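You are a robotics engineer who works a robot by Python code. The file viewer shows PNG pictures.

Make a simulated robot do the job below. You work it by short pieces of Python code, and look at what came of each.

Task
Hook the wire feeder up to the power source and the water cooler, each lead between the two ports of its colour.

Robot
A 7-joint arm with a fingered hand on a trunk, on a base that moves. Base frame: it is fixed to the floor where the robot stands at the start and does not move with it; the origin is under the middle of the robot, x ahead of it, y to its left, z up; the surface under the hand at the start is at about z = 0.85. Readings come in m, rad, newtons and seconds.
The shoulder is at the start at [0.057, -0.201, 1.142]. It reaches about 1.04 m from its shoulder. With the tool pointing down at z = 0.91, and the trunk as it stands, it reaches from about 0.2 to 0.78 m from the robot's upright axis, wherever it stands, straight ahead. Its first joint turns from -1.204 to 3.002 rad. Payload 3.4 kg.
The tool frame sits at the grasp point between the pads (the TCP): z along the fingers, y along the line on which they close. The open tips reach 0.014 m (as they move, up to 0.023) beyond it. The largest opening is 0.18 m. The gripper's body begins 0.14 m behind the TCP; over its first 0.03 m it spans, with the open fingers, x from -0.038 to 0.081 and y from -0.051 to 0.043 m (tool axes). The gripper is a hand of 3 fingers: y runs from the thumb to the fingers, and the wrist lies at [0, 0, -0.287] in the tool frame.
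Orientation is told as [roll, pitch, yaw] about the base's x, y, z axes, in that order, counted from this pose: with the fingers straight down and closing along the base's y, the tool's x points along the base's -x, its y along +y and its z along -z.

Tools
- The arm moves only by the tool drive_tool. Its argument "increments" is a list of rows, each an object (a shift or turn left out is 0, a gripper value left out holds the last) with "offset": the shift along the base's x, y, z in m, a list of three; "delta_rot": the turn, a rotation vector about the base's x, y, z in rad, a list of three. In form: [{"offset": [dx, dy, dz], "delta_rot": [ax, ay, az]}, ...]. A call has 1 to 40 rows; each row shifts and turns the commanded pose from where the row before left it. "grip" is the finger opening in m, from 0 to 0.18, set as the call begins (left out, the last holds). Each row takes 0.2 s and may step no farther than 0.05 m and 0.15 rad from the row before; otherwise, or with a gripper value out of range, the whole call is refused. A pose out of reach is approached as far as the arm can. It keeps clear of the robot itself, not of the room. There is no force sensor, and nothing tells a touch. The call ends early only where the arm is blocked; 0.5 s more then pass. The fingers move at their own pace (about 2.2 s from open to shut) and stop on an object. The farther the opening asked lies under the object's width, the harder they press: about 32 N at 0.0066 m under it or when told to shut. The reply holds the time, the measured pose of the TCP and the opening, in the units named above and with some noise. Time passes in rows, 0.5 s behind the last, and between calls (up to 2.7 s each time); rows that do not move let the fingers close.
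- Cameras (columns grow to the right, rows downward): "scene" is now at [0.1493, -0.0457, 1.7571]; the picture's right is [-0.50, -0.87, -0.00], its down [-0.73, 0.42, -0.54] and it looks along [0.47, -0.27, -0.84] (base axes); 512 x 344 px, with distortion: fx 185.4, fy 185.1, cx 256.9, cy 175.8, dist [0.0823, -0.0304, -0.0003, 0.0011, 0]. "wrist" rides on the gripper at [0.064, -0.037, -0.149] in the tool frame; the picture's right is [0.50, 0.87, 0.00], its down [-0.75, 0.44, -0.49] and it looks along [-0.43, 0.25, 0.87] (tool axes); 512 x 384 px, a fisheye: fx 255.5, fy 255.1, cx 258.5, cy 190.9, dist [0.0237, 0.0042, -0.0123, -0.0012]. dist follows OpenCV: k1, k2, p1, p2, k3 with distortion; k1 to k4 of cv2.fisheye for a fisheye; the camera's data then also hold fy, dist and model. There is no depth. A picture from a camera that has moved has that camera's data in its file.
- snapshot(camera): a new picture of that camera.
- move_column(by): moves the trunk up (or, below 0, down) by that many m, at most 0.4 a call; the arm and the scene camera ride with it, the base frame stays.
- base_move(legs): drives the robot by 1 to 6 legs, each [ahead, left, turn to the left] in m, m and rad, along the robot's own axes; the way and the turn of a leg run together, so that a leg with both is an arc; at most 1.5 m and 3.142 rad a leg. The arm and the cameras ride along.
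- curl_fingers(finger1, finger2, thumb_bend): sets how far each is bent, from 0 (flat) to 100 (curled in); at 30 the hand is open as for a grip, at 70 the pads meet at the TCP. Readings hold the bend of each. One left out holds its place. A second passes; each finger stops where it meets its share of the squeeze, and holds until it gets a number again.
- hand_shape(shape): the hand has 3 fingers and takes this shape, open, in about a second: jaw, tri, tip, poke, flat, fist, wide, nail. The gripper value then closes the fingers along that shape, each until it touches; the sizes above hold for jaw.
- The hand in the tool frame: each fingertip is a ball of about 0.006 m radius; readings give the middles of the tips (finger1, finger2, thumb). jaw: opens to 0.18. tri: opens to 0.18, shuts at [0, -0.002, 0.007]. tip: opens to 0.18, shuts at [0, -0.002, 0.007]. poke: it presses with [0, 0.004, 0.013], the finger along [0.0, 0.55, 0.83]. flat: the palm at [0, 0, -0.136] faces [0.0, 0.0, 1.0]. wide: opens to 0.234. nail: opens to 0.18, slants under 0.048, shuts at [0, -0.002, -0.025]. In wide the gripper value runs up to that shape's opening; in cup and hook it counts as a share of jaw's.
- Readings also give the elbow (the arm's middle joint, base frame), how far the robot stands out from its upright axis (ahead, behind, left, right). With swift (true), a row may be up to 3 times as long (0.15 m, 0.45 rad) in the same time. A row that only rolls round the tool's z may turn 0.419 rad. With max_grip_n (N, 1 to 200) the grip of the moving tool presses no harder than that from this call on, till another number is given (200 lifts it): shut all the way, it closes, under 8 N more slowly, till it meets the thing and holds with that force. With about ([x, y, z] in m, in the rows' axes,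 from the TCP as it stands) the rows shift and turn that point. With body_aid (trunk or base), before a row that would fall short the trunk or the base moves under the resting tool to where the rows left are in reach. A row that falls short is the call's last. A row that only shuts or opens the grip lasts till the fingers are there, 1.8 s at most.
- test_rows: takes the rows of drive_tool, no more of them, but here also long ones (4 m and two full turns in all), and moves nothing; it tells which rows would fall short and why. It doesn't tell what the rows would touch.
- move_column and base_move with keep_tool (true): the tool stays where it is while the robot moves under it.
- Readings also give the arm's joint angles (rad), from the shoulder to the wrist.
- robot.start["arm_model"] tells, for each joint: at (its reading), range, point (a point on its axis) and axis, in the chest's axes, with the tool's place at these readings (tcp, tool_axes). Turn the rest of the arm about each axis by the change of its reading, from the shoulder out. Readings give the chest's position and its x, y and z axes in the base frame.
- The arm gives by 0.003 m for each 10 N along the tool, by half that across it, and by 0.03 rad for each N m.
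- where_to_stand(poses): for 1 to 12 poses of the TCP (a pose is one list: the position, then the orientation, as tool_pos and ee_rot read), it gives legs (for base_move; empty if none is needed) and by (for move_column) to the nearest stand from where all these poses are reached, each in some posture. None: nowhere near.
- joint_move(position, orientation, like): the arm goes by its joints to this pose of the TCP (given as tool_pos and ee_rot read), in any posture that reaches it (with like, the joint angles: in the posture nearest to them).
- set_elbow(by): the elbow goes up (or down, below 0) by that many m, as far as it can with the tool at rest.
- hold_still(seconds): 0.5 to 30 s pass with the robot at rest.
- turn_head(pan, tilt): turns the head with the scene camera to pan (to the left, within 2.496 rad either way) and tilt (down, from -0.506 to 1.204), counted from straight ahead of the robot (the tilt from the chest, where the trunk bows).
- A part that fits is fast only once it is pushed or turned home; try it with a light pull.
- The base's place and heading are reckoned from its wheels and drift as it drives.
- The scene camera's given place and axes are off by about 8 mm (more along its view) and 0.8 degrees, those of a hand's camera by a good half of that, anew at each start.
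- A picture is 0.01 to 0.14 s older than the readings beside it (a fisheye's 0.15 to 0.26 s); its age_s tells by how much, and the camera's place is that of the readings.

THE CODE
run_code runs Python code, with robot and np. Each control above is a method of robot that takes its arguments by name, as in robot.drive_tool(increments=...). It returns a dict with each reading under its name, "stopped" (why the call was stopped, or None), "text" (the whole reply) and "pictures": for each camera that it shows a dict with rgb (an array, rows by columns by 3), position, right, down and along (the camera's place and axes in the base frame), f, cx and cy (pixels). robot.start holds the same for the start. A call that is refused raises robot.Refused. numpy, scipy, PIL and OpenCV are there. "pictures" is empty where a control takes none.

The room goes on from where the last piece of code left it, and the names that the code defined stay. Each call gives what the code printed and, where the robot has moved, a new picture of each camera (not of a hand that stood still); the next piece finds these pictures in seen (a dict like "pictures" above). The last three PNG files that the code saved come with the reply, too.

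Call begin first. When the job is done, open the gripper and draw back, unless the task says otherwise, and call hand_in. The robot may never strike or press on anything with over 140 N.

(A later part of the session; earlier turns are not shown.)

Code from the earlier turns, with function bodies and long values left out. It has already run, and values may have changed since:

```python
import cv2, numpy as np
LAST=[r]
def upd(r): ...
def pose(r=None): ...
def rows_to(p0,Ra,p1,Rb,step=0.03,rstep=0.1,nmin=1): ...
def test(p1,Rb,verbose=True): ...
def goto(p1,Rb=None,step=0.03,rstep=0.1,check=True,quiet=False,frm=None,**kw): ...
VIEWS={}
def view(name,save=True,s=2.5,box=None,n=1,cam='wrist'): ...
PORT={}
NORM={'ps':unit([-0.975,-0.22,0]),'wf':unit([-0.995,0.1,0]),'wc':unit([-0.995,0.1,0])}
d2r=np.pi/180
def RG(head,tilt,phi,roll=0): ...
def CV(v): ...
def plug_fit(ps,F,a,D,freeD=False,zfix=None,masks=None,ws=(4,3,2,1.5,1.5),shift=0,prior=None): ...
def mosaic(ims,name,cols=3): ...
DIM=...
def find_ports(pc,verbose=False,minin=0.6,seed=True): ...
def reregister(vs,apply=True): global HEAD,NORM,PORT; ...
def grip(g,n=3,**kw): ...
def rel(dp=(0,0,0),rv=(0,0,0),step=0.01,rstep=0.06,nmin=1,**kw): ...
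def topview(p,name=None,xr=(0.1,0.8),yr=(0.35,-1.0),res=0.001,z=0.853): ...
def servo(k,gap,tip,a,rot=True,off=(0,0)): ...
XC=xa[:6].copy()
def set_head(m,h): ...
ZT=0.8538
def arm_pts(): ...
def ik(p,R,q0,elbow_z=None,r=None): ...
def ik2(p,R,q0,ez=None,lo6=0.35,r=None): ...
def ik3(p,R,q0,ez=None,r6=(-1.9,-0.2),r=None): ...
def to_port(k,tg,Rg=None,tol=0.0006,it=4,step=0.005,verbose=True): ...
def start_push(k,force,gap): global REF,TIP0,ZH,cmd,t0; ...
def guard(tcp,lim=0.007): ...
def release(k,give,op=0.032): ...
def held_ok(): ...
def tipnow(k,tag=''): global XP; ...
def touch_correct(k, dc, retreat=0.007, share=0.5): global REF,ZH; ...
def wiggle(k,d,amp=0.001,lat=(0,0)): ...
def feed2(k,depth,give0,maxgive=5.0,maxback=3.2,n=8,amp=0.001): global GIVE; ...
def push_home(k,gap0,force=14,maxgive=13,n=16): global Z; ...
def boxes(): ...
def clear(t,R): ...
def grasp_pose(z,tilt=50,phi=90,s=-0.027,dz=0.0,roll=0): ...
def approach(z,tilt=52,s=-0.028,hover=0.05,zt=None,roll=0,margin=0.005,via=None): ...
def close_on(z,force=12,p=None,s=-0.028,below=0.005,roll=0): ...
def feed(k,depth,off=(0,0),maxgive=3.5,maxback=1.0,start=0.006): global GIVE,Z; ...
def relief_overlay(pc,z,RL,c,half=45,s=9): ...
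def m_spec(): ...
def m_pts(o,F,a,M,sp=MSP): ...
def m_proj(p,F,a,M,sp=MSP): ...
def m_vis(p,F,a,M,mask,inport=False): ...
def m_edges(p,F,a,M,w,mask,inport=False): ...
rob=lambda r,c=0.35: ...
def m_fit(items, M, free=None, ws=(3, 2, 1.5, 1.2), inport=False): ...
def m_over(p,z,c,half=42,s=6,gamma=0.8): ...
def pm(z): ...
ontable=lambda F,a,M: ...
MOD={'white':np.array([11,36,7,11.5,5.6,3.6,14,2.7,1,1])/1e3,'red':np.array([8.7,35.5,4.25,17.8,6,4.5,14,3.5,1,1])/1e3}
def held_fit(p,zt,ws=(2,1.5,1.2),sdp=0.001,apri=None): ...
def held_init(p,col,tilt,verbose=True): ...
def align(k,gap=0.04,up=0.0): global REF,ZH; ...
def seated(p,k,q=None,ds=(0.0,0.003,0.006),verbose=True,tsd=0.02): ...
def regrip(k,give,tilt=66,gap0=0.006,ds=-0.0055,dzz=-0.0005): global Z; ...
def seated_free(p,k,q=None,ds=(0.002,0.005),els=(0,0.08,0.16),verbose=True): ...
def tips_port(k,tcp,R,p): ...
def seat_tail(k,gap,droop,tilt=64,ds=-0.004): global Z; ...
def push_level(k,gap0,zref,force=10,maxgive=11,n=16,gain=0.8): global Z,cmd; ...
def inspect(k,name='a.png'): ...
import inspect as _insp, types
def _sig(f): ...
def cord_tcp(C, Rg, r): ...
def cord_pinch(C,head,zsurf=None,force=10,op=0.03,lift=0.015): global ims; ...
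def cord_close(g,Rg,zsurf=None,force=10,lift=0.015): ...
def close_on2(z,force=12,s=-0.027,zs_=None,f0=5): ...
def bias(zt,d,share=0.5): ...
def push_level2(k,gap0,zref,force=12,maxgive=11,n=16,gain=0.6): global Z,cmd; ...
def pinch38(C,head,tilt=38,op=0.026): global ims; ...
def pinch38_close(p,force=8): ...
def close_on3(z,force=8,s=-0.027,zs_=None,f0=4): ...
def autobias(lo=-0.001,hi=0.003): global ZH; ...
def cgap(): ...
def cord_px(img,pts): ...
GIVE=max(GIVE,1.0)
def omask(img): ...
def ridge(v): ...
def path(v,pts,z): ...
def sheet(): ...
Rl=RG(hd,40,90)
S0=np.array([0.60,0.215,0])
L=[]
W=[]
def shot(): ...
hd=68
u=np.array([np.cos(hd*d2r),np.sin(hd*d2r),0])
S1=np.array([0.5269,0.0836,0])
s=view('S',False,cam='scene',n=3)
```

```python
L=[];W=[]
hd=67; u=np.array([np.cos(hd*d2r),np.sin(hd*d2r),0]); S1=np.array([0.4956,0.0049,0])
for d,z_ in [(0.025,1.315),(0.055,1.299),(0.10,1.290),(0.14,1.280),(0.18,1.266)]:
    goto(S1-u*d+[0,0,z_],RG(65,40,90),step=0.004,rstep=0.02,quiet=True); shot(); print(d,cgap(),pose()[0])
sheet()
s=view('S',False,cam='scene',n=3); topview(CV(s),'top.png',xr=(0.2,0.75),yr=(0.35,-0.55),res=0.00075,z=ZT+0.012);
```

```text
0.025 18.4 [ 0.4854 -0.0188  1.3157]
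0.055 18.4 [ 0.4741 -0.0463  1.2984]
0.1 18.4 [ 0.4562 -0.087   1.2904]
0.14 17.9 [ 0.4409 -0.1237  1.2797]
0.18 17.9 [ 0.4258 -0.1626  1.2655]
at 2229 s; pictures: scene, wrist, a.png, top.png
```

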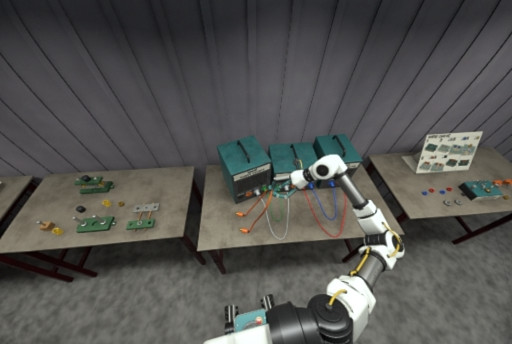

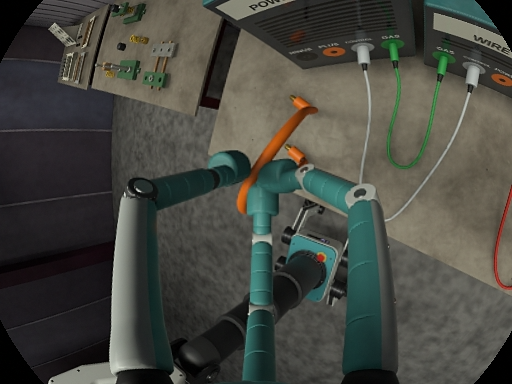

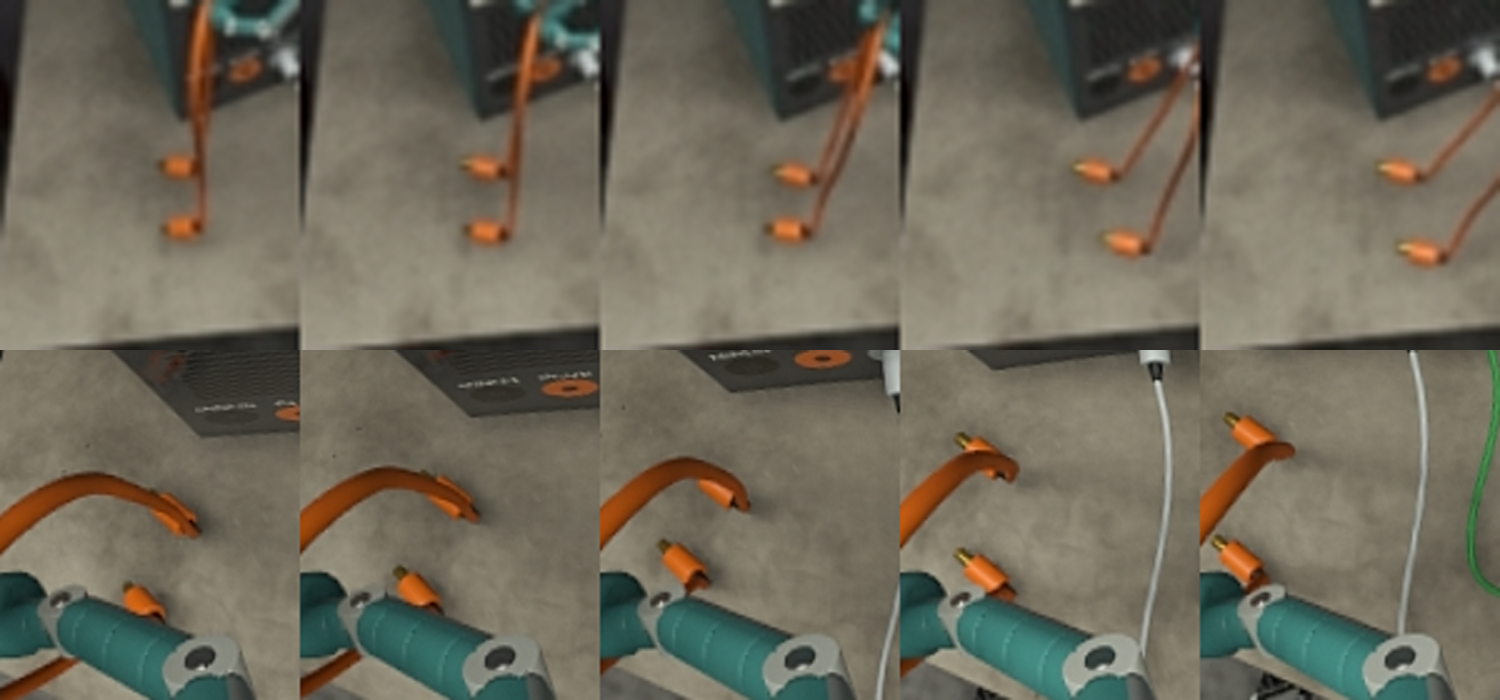

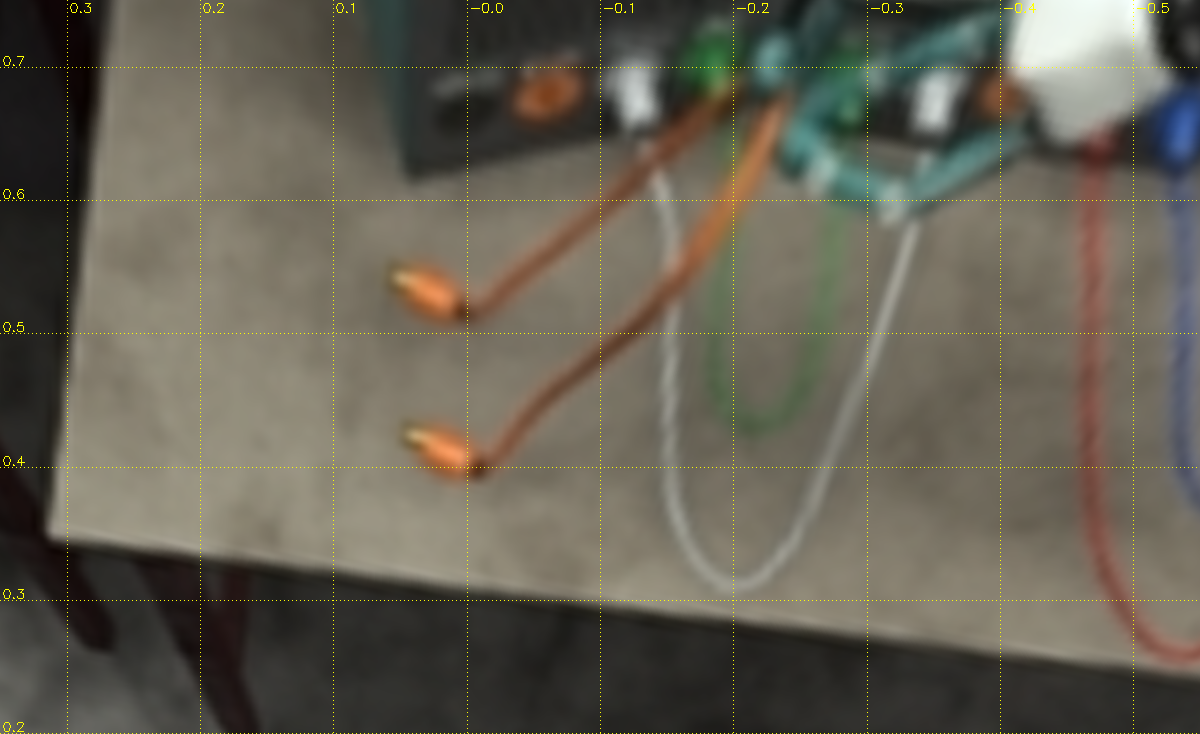

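```python
L=[];W=[]
def shot():
    s=view('S',False,cam='scene'); L.append(s['rgb'][185:255,220:280]); w=view('w',False); W.append(w['rgb'][30:170,220:340])
hd=81; u=np.array([np.cos(hd*d2r),np.sin(hd*d2r),0]); slv=np.array([0.455,-0.009,0.866])
WP=[(slv+R_*(np.cos(th*d2r)*np.array([0,0,1])-np.sin(th*d2r)*u),RG(h_,tl,90)) for th,R_,tl,h_ in [(28,0.431,36,68),(36,0.429,32,71),(45,0.426,27,73),(54,0.423,22,75),(63,0.42,16,76),(72,0.418,10,76),(80,0.417,6,76),(85,0.417,4,76)]]
rows=[];pa,Ra=pose()
for p_,R_ in WP:
    print(np.round(p_,3)); rows+=rows_to(pa,Ra,p_,R_,0.05,0.14); pa,Ra=p_,R_
print(len(rows),robot.test_rows(increments=rows)['text'])
for i in range(3):
    goto(*WP[i],step=0.005,rstep=0.02,quiet=True); shot(); print(cgap(),pose()[0],LAST[0]['elbow'],LAST[0]['joint angles'])
sheet()
s=view('S',False,cam='scene',n=3); topview(CV(s),'top.png',xr=(0.2,0.75),yr=(0.35,-0.55),res=0.00075,z=ZT+0.012);
```

```text
[ 0.423 -0.209  1.247]
[ 0.416 -0.258  1.213]
[ 0.408 -0.307  1.167]
[ 0.401 -0.347  1.115]
[ 0.396 -0.379  1.057]
[ 0.393 -0.402  0.995]
[ 0.391 -0.415  0.938]
[ 0.39  -0.419  0.902]
15 every row is in reach
fingertips at the last pose, as now bent (base frame): [[0.39, -0.424, 0.899], [0.385, -0.423, 0.898], [0.393, -0.406, 0.897]]
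17.9 [ 0.4218 -0.2095  1.2468] [0.0684, -0.493, 1.3181] [0.951, 1.127, -0.578, 1.66, -1.365, 1.539, -0.744]
18.0 [ 0.4173 -0.2555  1.2146] [0.0552, -0.4984, 1.3195] [0.92, 1.164, -0.593, 1.581, -1.372, 1.592, -0.904]
18.0 [ 0.4087 -0.3069  1.1663] [0.037, -0.5059, 1.3193] [0.864, 1.211, -0.621, 1.518, -1.41, 1.606, -1.051]
at 2243 s; pictures: scene, wrist, a.png, top.png
```

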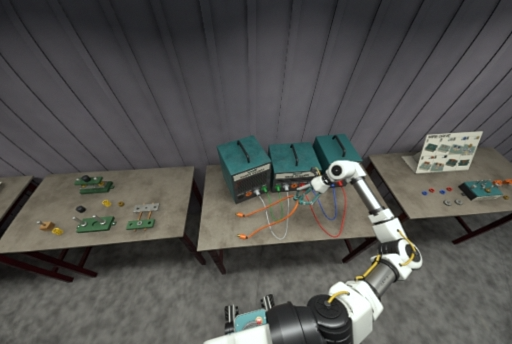

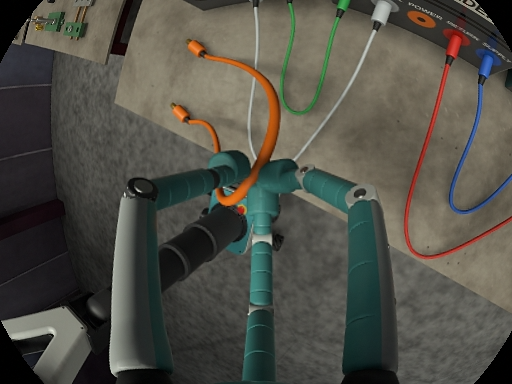

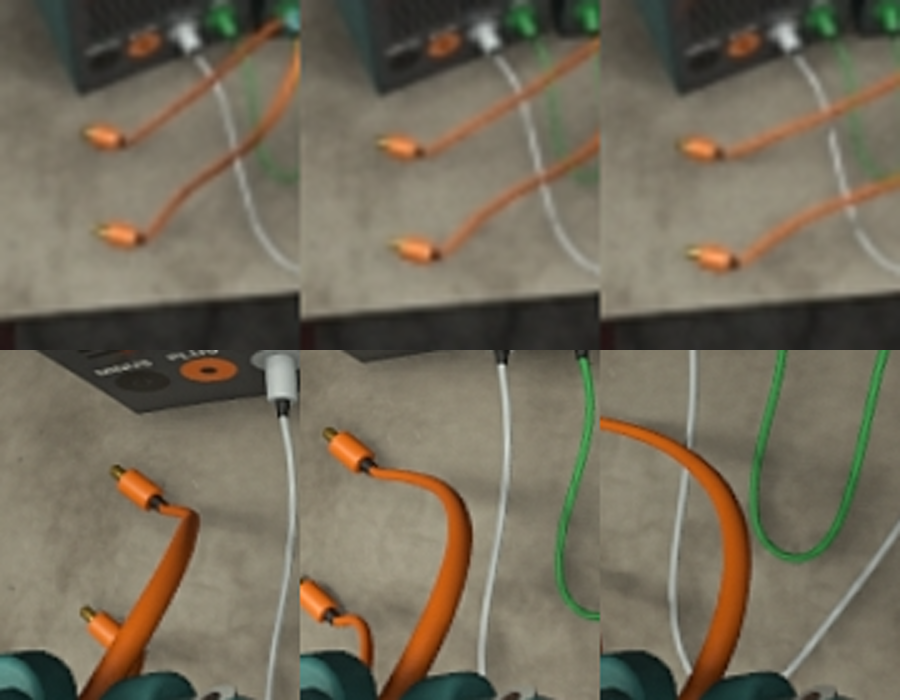

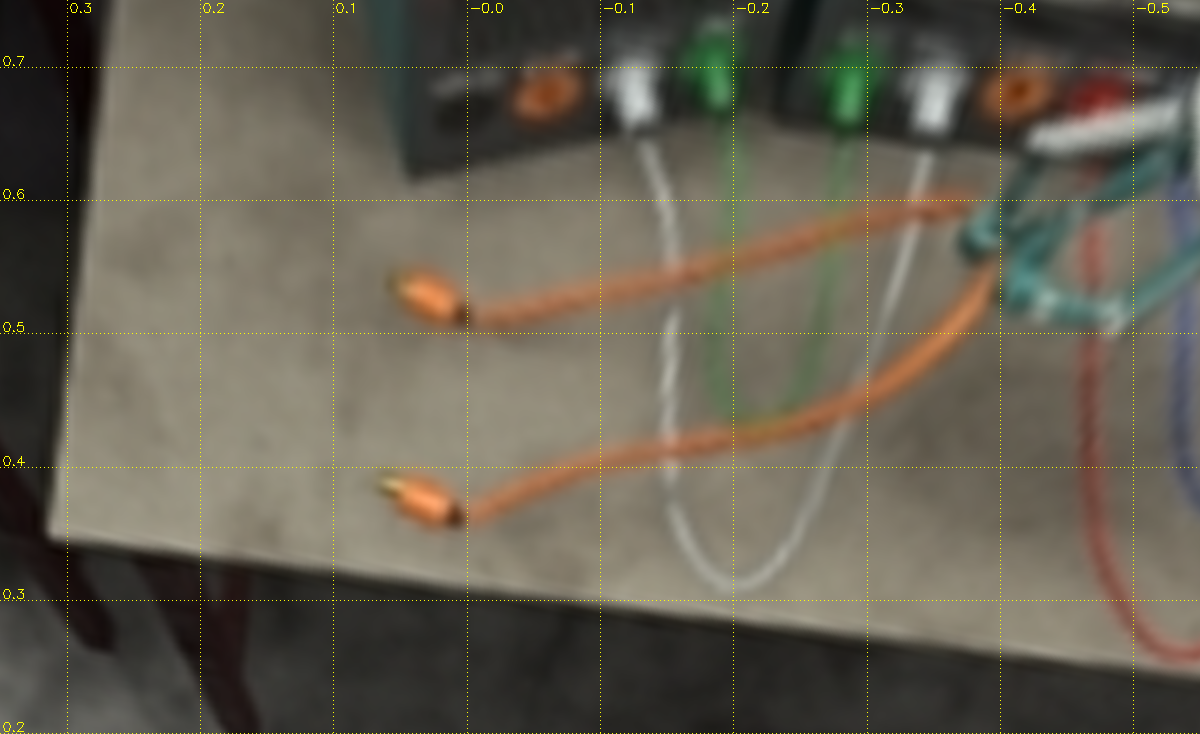

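```python
L=[];W=[]
for p_,h_ in [([0.43,-0.314,1.166],69),([0.45,-0.318,1.166],66)]:
    goto(p_,RG(h_,27,90),step=0.004,rstep=0.02,quiet=True); shot(); print(cgap(),pose()[0],LAST[0]['elbow'],LAST[0]['joint angles'])
sheet()
s=view('S',False,cam='scene',n=3); topview(CV(s),'top.png',xr=(0.2,0.75),yr=(0.35,-0.55),res=0.00075,z=ZT+0.012);
```

```text
18.0 [ 0.4299 -0.3149  1.166 ] [0.0506, -0.502, 1.3173] [0.89, 1.182, -0.625, 1.466, -1.445, 1.593, -1.019]
18.05 [ 0.4504 -0.3175  1.1667] [0.0588, -0.4948, 1.3151] [0.925, 1.145, -0.637, 1.421, -1.485, 1.593, -0.983]
at 2249 s; pictures: scene, wrist, a.png, top.png
```

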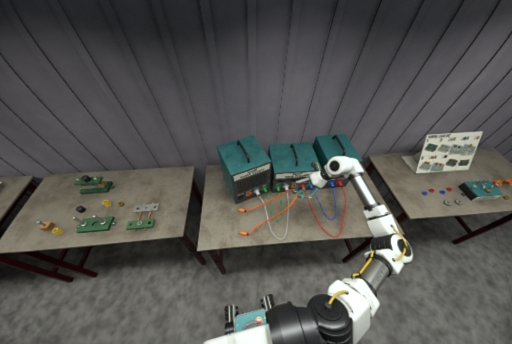

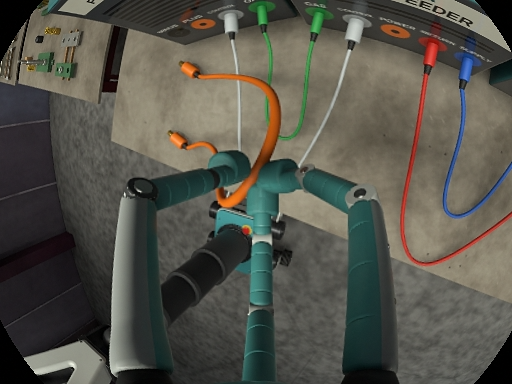

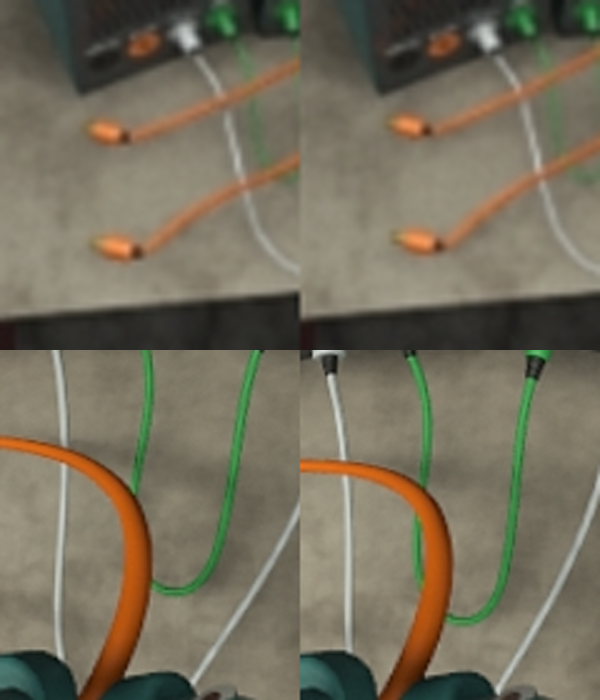

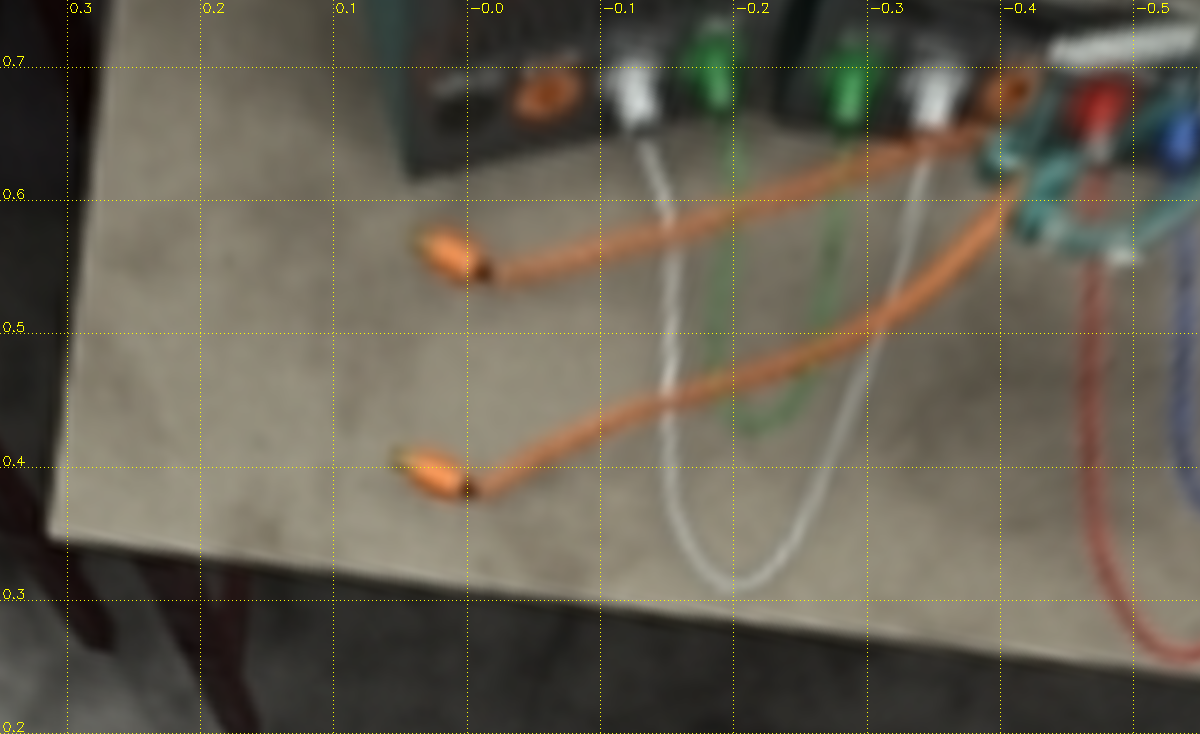

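```python
L=[];W=[]
slv=np.array([0.463,-0.01,0.866])
WP=[]
for th,R_,tl,x_ in [(54,0.429,22,0.445),(63,0.428,16,0.44),(71,0.426,11,0.435),(78,0.425,7,0.43),(83,0.424,4,0.428)]:
    WP.append((np.array([x_,slv[1]-R_*np.sin(th*d2r),slv[2]+R_*np.cos(th*d2r)]),RG(68,tl,90))); print(WP[-1][0])
for i in range(4):
    goto(*WP[i],step=0.005,rstep=0.02,quiet=True); shot(); print(cgap(),pose()[0],LAST[0]['elbow'],LAST[0]['joint angles'])
sheet()
s=view('S',False,cam='scene',n=3); topview(CV(s),'top.png',xr=(0.2,0.75),yr=(0.35,-0.55),res=0.00075,z=ZT+0.012);
```

```text
[ 0.445  -0.3571  1.1182]
[ 0.44   -0.3914  1.0603]
[ 0.435  -0.4128  1.0047]
[ 0.43   -0.4257  0.9544]
[ 0.428  -0.4308  0.9177]
18.05 [ 0.4449 -0.3568  1.1193] [0.0539, -0.5001, 1.3081] [0.888, 1.159, -0.672, 1.358, -1.539, 1.583, -1.098]
18.05 [ 0.4376 -0.3919  1.0597] [0.0543, -0.4963, 1.3005] [0.857, 1.15, -0.726, 1.299, -1.628, 1.555, -1.166]
18.25 [ 0.4363 -0.4117  1.0051] [0.057, -0.4912, 1.2939] [0.822, 1.126, -0.773, 1.255, -1.714, 1.496, -1.189]
18.25 [ 0.4299 -0.4246  0.954 ] [0.0597, -0.484, 1.2754] [0.785, 1.096, -0.812, 1.21, -1.778, 1.435, -1.208]
at 2266 s; pictures: scene, wrist, a.png, top.png
```

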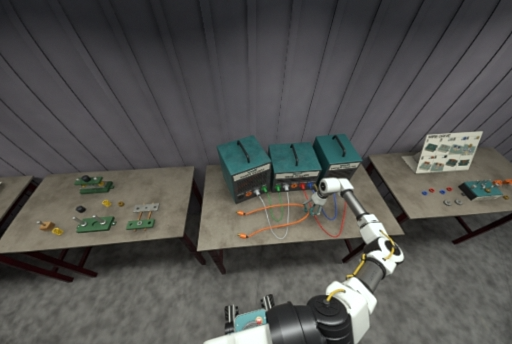

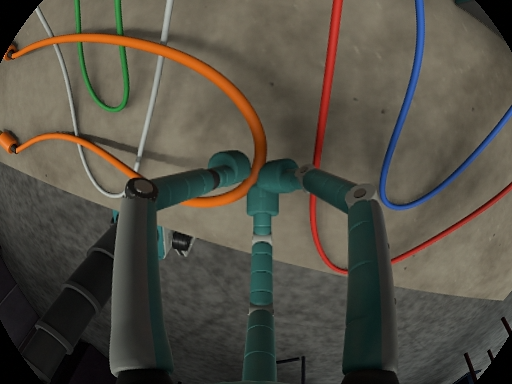

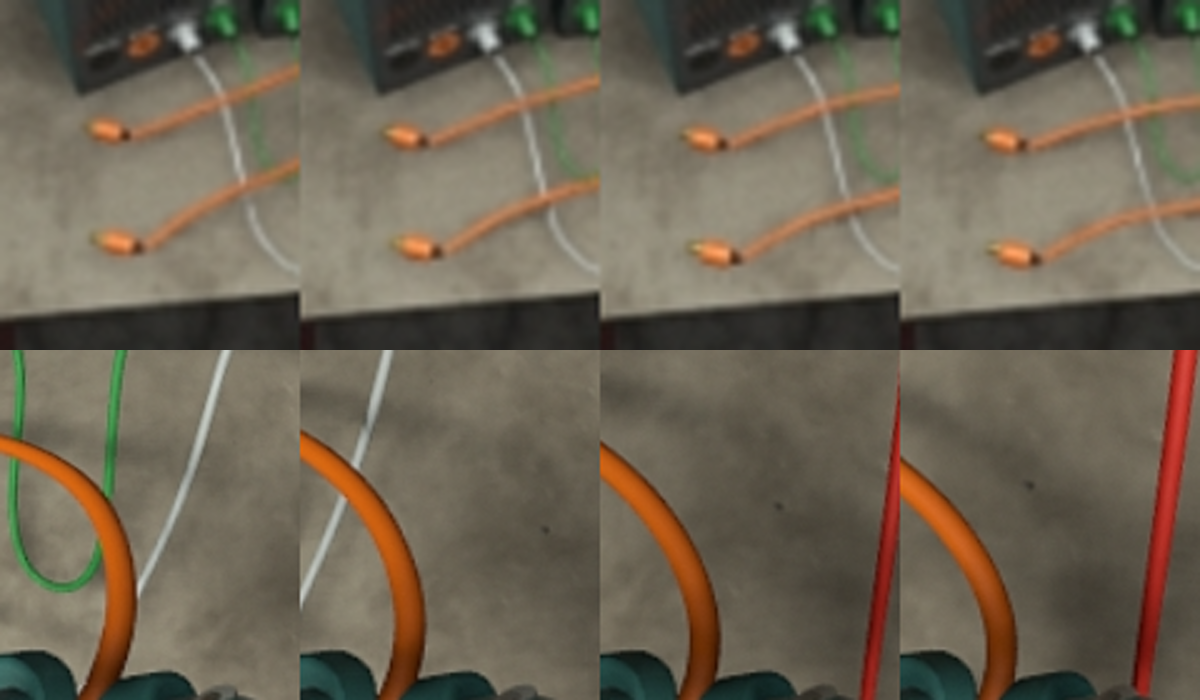

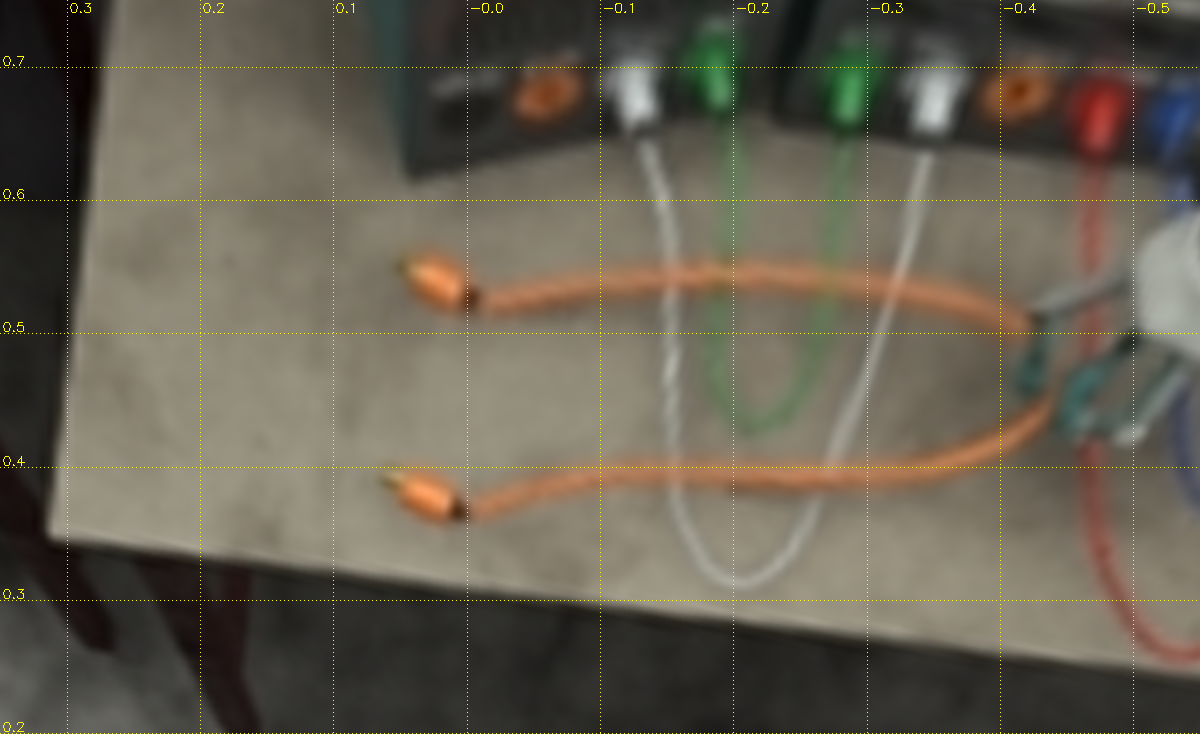

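```python
L=[];W=[]
goto([0.432,-0.431,0.915],RG(68,4,90),step=0.004,rstep=0.02,quiet=True); shot()
goto([0.432,-0.431,0.878],RG(68,3,90),step=0.004,rstep=0.02,quiet=True); shot(); print(cgap(),pose()[0],LAST[0]['joint angles'])
grip(0.02,max_grip_n=8); shot(); print(cgap())
rel([0,0,0.03],step=0.004); shot()
sheet()
w=view('w',True,s=2)
s=view('S',False,cam='scene',n=3); topview(CV(s),'top.png',xr=(0.2,0.75),yr=(0.35,-0.55),res=0.00075,z=ZT+0.012);
```

```text
18.25 [ 0.4313 -0.43    0.8782] [0.759, 1.004, -0.869, 1.086, -1.871, 1.349, -1.23]
25.2
at 2280 s; pictures: scene, wrist, a.png, w.png, top.png
```

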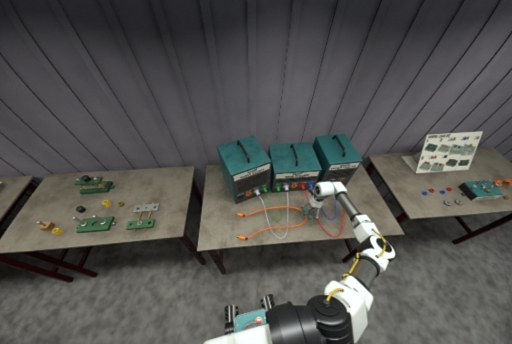

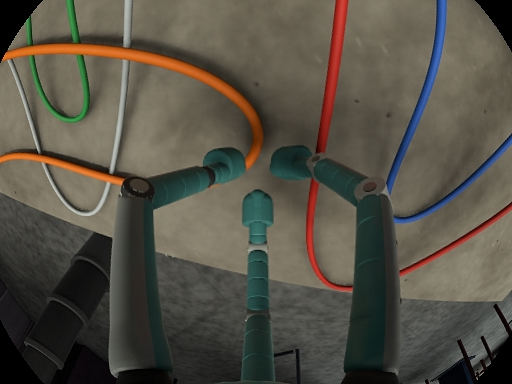

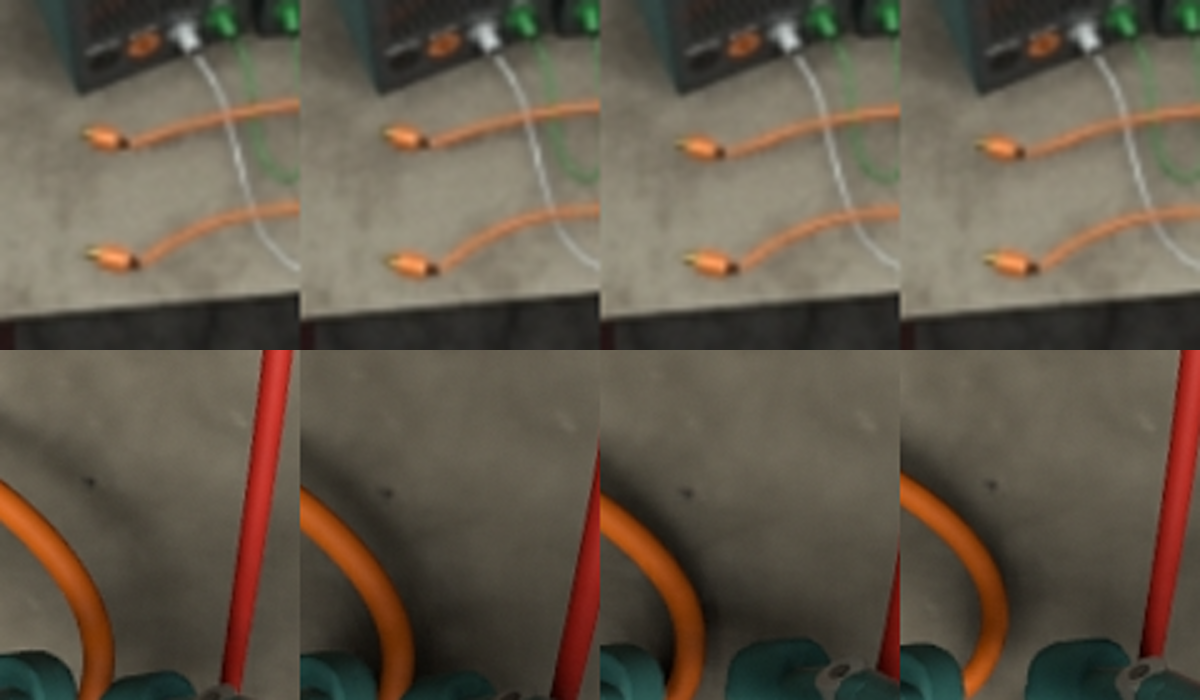

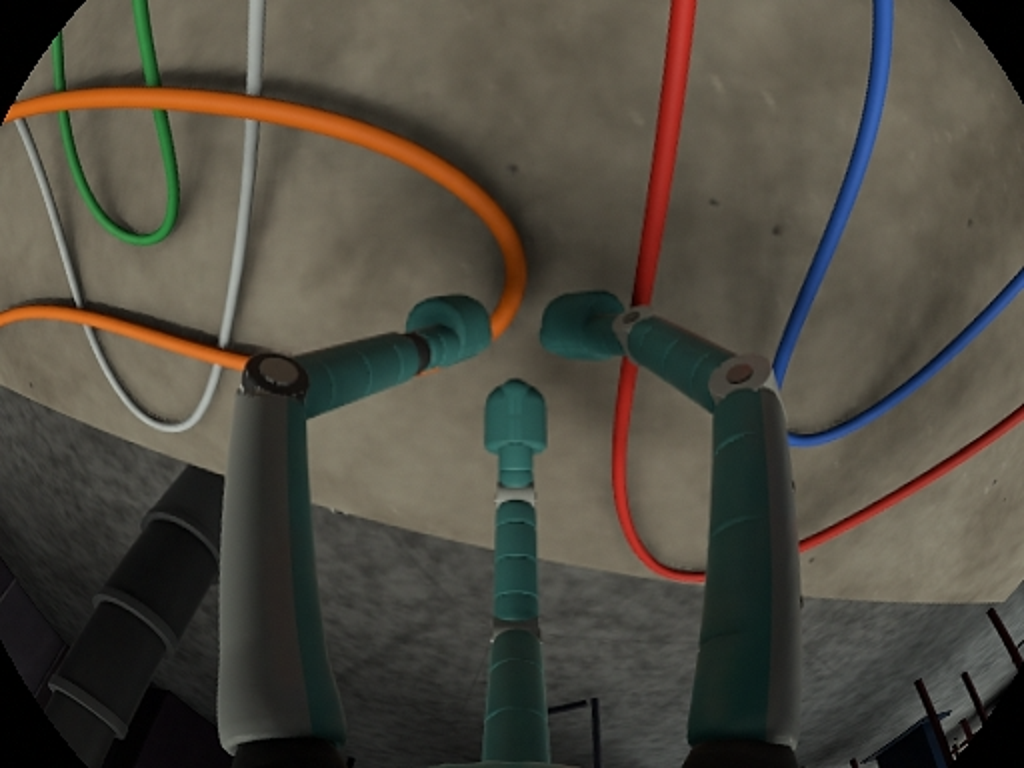

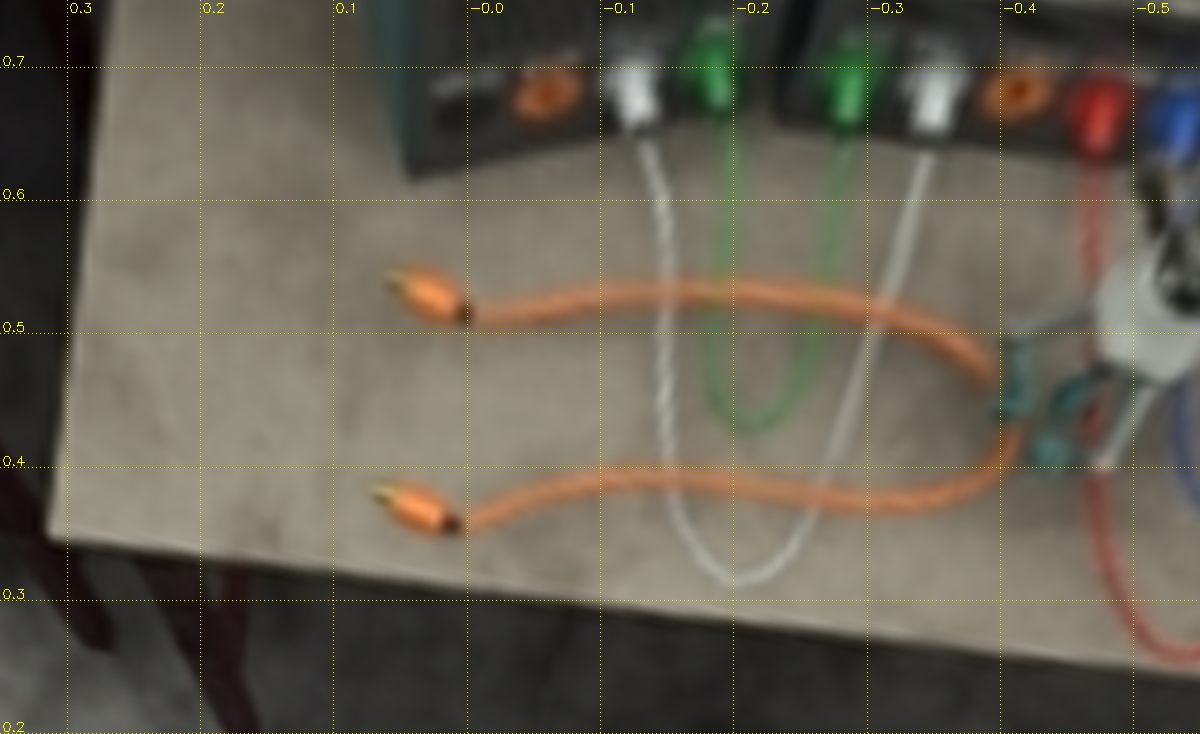

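```python
goto([0.42,-0.40,1.10],RG(50,15,90),step=0.015,rstep=0.05)
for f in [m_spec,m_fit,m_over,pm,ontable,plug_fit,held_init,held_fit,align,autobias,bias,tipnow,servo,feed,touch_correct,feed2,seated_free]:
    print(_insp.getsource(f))
print(MOD,DIM,XC,GIVE)
```

```text
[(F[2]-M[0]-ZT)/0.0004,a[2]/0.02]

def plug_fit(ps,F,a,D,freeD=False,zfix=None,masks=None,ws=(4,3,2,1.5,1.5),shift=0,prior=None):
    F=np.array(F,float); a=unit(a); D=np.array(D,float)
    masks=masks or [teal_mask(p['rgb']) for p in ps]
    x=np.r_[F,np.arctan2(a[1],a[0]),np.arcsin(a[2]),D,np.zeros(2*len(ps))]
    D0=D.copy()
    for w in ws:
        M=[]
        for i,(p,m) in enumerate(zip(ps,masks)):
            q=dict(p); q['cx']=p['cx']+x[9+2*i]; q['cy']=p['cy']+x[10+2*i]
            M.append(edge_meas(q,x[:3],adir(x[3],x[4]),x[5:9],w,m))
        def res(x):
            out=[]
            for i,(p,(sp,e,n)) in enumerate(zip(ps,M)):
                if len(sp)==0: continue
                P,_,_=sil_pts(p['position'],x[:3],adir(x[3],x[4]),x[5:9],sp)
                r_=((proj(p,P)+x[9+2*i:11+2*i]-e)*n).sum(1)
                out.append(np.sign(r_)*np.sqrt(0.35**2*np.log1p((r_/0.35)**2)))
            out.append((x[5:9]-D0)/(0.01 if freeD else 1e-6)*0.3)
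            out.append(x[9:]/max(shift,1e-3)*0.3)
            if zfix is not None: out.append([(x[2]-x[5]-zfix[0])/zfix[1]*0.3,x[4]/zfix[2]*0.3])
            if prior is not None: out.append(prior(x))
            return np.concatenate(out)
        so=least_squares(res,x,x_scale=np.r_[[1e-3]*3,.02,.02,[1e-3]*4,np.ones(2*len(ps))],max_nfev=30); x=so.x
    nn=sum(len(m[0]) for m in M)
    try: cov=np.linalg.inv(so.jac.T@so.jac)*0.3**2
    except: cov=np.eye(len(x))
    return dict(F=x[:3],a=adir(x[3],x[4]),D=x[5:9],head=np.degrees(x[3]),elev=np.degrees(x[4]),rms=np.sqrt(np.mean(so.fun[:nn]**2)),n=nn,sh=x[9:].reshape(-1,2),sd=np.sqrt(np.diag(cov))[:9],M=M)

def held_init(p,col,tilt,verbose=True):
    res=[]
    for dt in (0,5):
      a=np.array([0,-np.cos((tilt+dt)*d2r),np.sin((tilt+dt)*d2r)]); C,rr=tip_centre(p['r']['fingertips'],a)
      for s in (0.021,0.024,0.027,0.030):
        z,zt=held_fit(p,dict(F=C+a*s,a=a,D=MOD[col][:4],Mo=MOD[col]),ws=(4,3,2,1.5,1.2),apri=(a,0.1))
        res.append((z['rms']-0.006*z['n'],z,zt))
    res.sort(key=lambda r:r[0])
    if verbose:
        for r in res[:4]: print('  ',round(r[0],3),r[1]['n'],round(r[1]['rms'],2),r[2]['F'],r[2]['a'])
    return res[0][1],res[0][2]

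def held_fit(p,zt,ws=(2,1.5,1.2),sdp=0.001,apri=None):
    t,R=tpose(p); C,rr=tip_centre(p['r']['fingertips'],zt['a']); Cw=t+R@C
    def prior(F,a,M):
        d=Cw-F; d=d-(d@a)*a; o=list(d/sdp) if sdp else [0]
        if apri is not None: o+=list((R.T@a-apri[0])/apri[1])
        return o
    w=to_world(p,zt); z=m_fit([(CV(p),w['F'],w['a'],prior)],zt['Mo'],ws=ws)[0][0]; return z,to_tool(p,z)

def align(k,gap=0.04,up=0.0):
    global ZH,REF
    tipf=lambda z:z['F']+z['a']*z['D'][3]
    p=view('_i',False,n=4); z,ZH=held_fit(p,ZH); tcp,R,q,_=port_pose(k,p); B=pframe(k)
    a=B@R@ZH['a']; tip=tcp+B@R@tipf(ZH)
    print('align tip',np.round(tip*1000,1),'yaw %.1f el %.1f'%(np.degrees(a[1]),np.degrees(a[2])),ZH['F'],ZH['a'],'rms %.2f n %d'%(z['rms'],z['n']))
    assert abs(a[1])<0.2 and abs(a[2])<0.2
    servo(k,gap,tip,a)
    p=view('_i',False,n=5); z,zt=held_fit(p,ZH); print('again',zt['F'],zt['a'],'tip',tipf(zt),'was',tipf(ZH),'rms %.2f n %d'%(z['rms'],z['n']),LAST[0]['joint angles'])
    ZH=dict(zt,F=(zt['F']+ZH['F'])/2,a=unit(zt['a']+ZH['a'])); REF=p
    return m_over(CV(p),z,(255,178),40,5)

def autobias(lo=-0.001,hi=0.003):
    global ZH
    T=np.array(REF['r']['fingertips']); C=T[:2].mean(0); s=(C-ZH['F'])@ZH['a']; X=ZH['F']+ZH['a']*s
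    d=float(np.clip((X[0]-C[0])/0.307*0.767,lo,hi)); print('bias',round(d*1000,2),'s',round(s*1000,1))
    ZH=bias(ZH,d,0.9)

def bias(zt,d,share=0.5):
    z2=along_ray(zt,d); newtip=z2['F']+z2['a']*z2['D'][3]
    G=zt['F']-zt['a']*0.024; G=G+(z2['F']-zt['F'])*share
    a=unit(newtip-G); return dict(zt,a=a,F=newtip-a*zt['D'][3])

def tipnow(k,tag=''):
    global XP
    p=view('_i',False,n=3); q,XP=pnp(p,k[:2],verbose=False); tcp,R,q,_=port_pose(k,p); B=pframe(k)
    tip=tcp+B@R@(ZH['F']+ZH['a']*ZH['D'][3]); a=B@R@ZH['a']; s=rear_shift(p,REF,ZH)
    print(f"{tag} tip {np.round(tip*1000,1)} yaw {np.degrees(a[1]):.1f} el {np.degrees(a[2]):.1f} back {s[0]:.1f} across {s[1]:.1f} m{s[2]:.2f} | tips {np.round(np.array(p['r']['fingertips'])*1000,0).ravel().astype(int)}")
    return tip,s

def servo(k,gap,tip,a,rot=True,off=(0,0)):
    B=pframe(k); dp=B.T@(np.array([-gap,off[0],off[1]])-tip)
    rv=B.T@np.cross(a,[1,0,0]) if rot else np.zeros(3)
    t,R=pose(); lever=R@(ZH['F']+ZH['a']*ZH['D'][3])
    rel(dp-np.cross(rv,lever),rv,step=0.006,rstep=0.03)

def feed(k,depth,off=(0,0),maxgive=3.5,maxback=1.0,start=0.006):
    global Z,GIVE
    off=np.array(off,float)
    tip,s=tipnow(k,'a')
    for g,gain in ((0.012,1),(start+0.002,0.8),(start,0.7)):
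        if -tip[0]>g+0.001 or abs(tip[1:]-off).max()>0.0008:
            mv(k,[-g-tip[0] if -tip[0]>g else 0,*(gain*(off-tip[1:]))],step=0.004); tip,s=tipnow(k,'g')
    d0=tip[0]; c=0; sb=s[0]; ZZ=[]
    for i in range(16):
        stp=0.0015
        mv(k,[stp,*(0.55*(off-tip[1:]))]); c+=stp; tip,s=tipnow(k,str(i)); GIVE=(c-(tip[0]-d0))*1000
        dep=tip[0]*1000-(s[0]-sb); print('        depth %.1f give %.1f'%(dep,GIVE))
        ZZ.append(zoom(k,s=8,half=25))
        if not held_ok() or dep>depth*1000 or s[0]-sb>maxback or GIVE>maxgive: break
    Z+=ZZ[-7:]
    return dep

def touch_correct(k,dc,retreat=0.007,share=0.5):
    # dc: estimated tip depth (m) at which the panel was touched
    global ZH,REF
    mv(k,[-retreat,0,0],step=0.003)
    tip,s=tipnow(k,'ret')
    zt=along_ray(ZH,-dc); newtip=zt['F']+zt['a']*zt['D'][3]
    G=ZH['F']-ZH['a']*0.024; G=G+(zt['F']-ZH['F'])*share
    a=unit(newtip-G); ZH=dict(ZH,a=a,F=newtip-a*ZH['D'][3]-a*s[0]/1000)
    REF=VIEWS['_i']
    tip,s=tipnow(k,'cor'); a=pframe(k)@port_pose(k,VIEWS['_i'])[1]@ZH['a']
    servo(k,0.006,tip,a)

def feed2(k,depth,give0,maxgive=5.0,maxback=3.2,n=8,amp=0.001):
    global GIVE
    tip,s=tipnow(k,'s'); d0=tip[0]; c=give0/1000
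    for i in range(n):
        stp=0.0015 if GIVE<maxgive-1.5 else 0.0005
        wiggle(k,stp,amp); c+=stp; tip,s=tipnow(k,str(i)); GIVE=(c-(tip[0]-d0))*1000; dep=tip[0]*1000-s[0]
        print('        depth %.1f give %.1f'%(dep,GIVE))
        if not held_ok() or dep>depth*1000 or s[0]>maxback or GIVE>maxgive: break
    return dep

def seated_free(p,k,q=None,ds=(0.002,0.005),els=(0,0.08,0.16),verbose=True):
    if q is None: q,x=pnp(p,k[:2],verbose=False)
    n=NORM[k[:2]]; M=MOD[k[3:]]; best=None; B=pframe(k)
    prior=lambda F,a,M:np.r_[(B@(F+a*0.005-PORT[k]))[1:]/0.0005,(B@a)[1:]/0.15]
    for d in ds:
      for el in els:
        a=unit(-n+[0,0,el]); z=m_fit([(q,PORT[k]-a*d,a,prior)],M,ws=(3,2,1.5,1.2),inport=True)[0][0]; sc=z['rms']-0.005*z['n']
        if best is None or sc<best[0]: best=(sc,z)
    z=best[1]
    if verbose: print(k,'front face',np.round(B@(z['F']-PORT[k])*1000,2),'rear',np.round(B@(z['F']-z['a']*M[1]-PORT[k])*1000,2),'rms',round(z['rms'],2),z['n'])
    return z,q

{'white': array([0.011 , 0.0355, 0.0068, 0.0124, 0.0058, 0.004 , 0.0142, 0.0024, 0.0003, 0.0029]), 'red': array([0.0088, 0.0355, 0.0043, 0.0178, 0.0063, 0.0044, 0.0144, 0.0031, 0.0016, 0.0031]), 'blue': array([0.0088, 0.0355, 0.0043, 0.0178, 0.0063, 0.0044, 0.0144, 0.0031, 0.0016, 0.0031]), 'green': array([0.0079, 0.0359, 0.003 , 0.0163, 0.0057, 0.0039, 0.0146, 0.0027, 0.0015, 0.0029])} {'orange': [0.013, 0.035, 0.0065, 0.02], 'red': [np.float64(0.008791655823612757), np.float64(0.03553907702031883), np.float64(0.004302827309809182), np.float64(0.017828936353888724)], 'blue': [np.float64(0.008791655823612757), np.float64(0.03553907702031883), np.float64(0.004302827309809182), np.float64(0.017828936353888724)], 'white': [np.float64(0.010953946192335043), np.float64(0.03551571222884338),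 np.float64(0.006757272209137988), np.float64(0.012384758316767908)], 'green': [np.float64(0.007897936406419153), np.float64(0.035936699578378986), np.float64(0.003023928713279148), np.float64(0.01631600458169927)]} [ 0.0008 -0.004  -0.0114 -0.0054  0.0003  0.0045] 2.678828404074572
at 2283 s; pictures: scene, wrist
```

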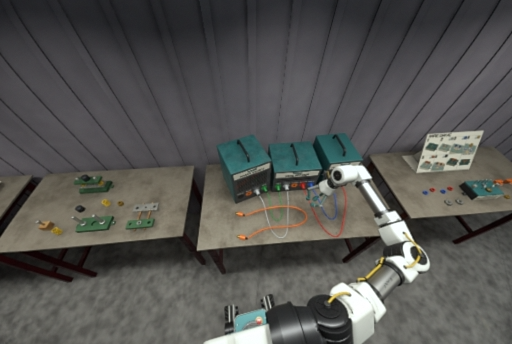

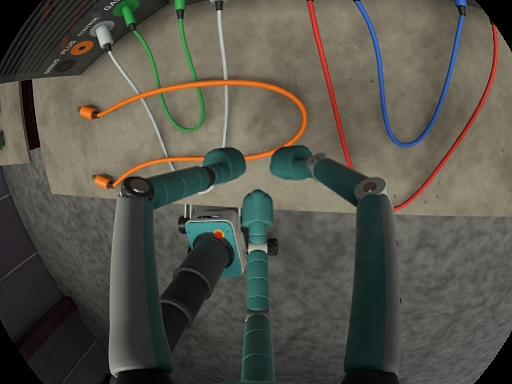

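```python
goto([0.42,-0.25,1.10],RG(35,35,90),step=0.02,rstep=0.06)
print(LAST[0]['trunk travel left (down, up)'] if 'trunk travel left (down, up)' in LAST[0] else LAST[0].keys())
```

```text
at [ 0.4222 -0.2494  1.0991] err mm [ 2.2  0.6 -0.9] rot err [-0.001  0.002  0.   ] q [0.618, 1.368, -0.642, 1.916, -1.635, 1.009, -0.178]
[-0.49, 0.052]
at 2285 s; pictures: scene, wrist
```

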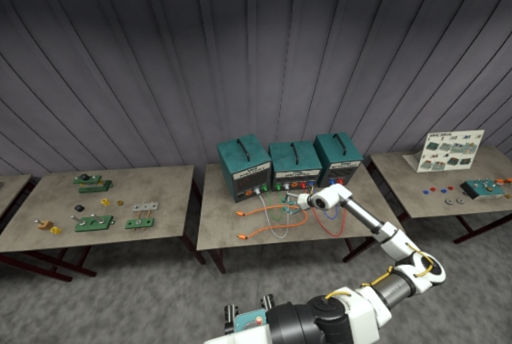

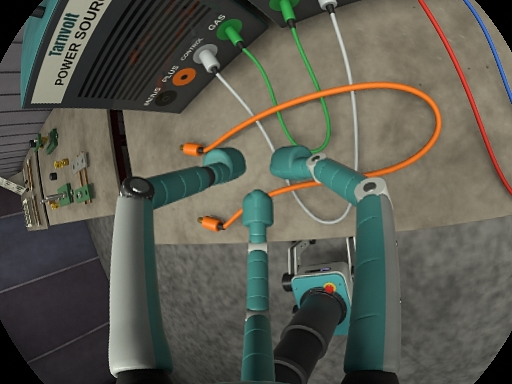

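```python
r=upd(robot.move_column(by=-0.24,keep_tool=True)); print(r['stopped'],r['tool_pos'],r['joint angles'],r['elbow'],r['trunk travel left (down, up)'])
grip(0.08)
vs=[]
for i,(k,h_) in enumerate([('wf_orange',-6),('wf_green',5),('ps_white',13)]):
    t=PORT[k]+NORM[k[:2]]*0.15+[0,0,0.055]
    print(clear(t,RG(h_,55,90)))
    goto(t,RG(h_,55,90),step=0.02,rstep=0.06); view('r%d'%i,False,n=3); vs.append('r%d'%i); print(LAST[0]['elbow'])
    print(find_ports(CV(vs[-1]),verbose=True).keys())
reregister(vs,apply=False)
mosaic([VIEWS[v]['rgb'] for v in vs],'a.png')
```

```text
None [0.4218, -0.2505, 1.1012] [1.234, 1.257, -0.454, 1.88, -1.477, 1.648, -0.037] [0.0731, -0.5138, 1.1119] [-0.25, 0.292]
(np.float64(0.121), ('table', 5))
at [ 0.5034 -0.387   0.9786] err mm [-1.4  1.1 -0.9] rot err [0.003 0.003 0.001] q [0.805, 1.627, -0.595, 2.072, -2.121, 0.86, 0.798]
[-0.0397, -0.5383, 1.1633]
    ps_green [-1.11 -0.69] 22.93 0.1 0.73
    ps_orange [-1.03 -0.52] 22.92 0.08 0.9
    ps_white [-1.02 -0.55] 23.0 0.09 0.64
    wf_blue [-1.57 -0.55] 22.88 0.04 0.77
    wf_green [-1.25 -0.97] 22.88 0.07 0.7
    wf_orange [-1.32 -0.89] 22.89 0.05 1.0
    wf_red [-1.53 -0.73] 22.84 0.05 0.84
dict_keys(['ps_green', 'ps_orange', 'ps_white', 'wf_blue', 'wf_green', 'wf_orange', 'wf_red'])
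(np.float64(0.121), ('table', 5))
at [ 0.5173 -0.2693  0.9794] err mm [-0.3 -0.5 -0.1] rot err [ 0.002 -0.008 -0.003] q [0.864, 1.374, -0.552, 2.149, -2.173, 1.031, 0.705]
[0.0243, -0.5256, 1.0947]
    ps_orange [-1.33 -0.6 ] 22.86 0.07 1.0
    ps_white [-1.36 -0.64] 22.92 0.07 0.68
    wf_green [-1.75 -0.87] 22.84 0.07 0.74
    wf_white [-1.92 -0.71] 22.89 0.04 0.74
dict_keys(['ps_orange', 'ps_white', 'wf_green', 'wf_white'])
(np.float64(0.121), ('table', 5))
at [ 0.5183 -0.162   0.9795] err mm [ 1.4 -1.4 -0. ] rot err [ 0.    -0.    -0.001] q [1.005, 1.141, -0.625, 2.201, -2.22, 1.203, 0.681]
[0.0951, -0.4957, 1.0458]
    ps_green [-0.35 -1.04] 22.89 0.07 0.8
    ps_white [-0.28 -1.22] 22.9 0.06 0.77
dict_keys(['ps_green', 'ps_white'])
rereg [0.0017 0.     0.0013 0.0007] rms 0.31666804907764595 n 13
at 2299 s; pictures: scene, wrist, a.png
```

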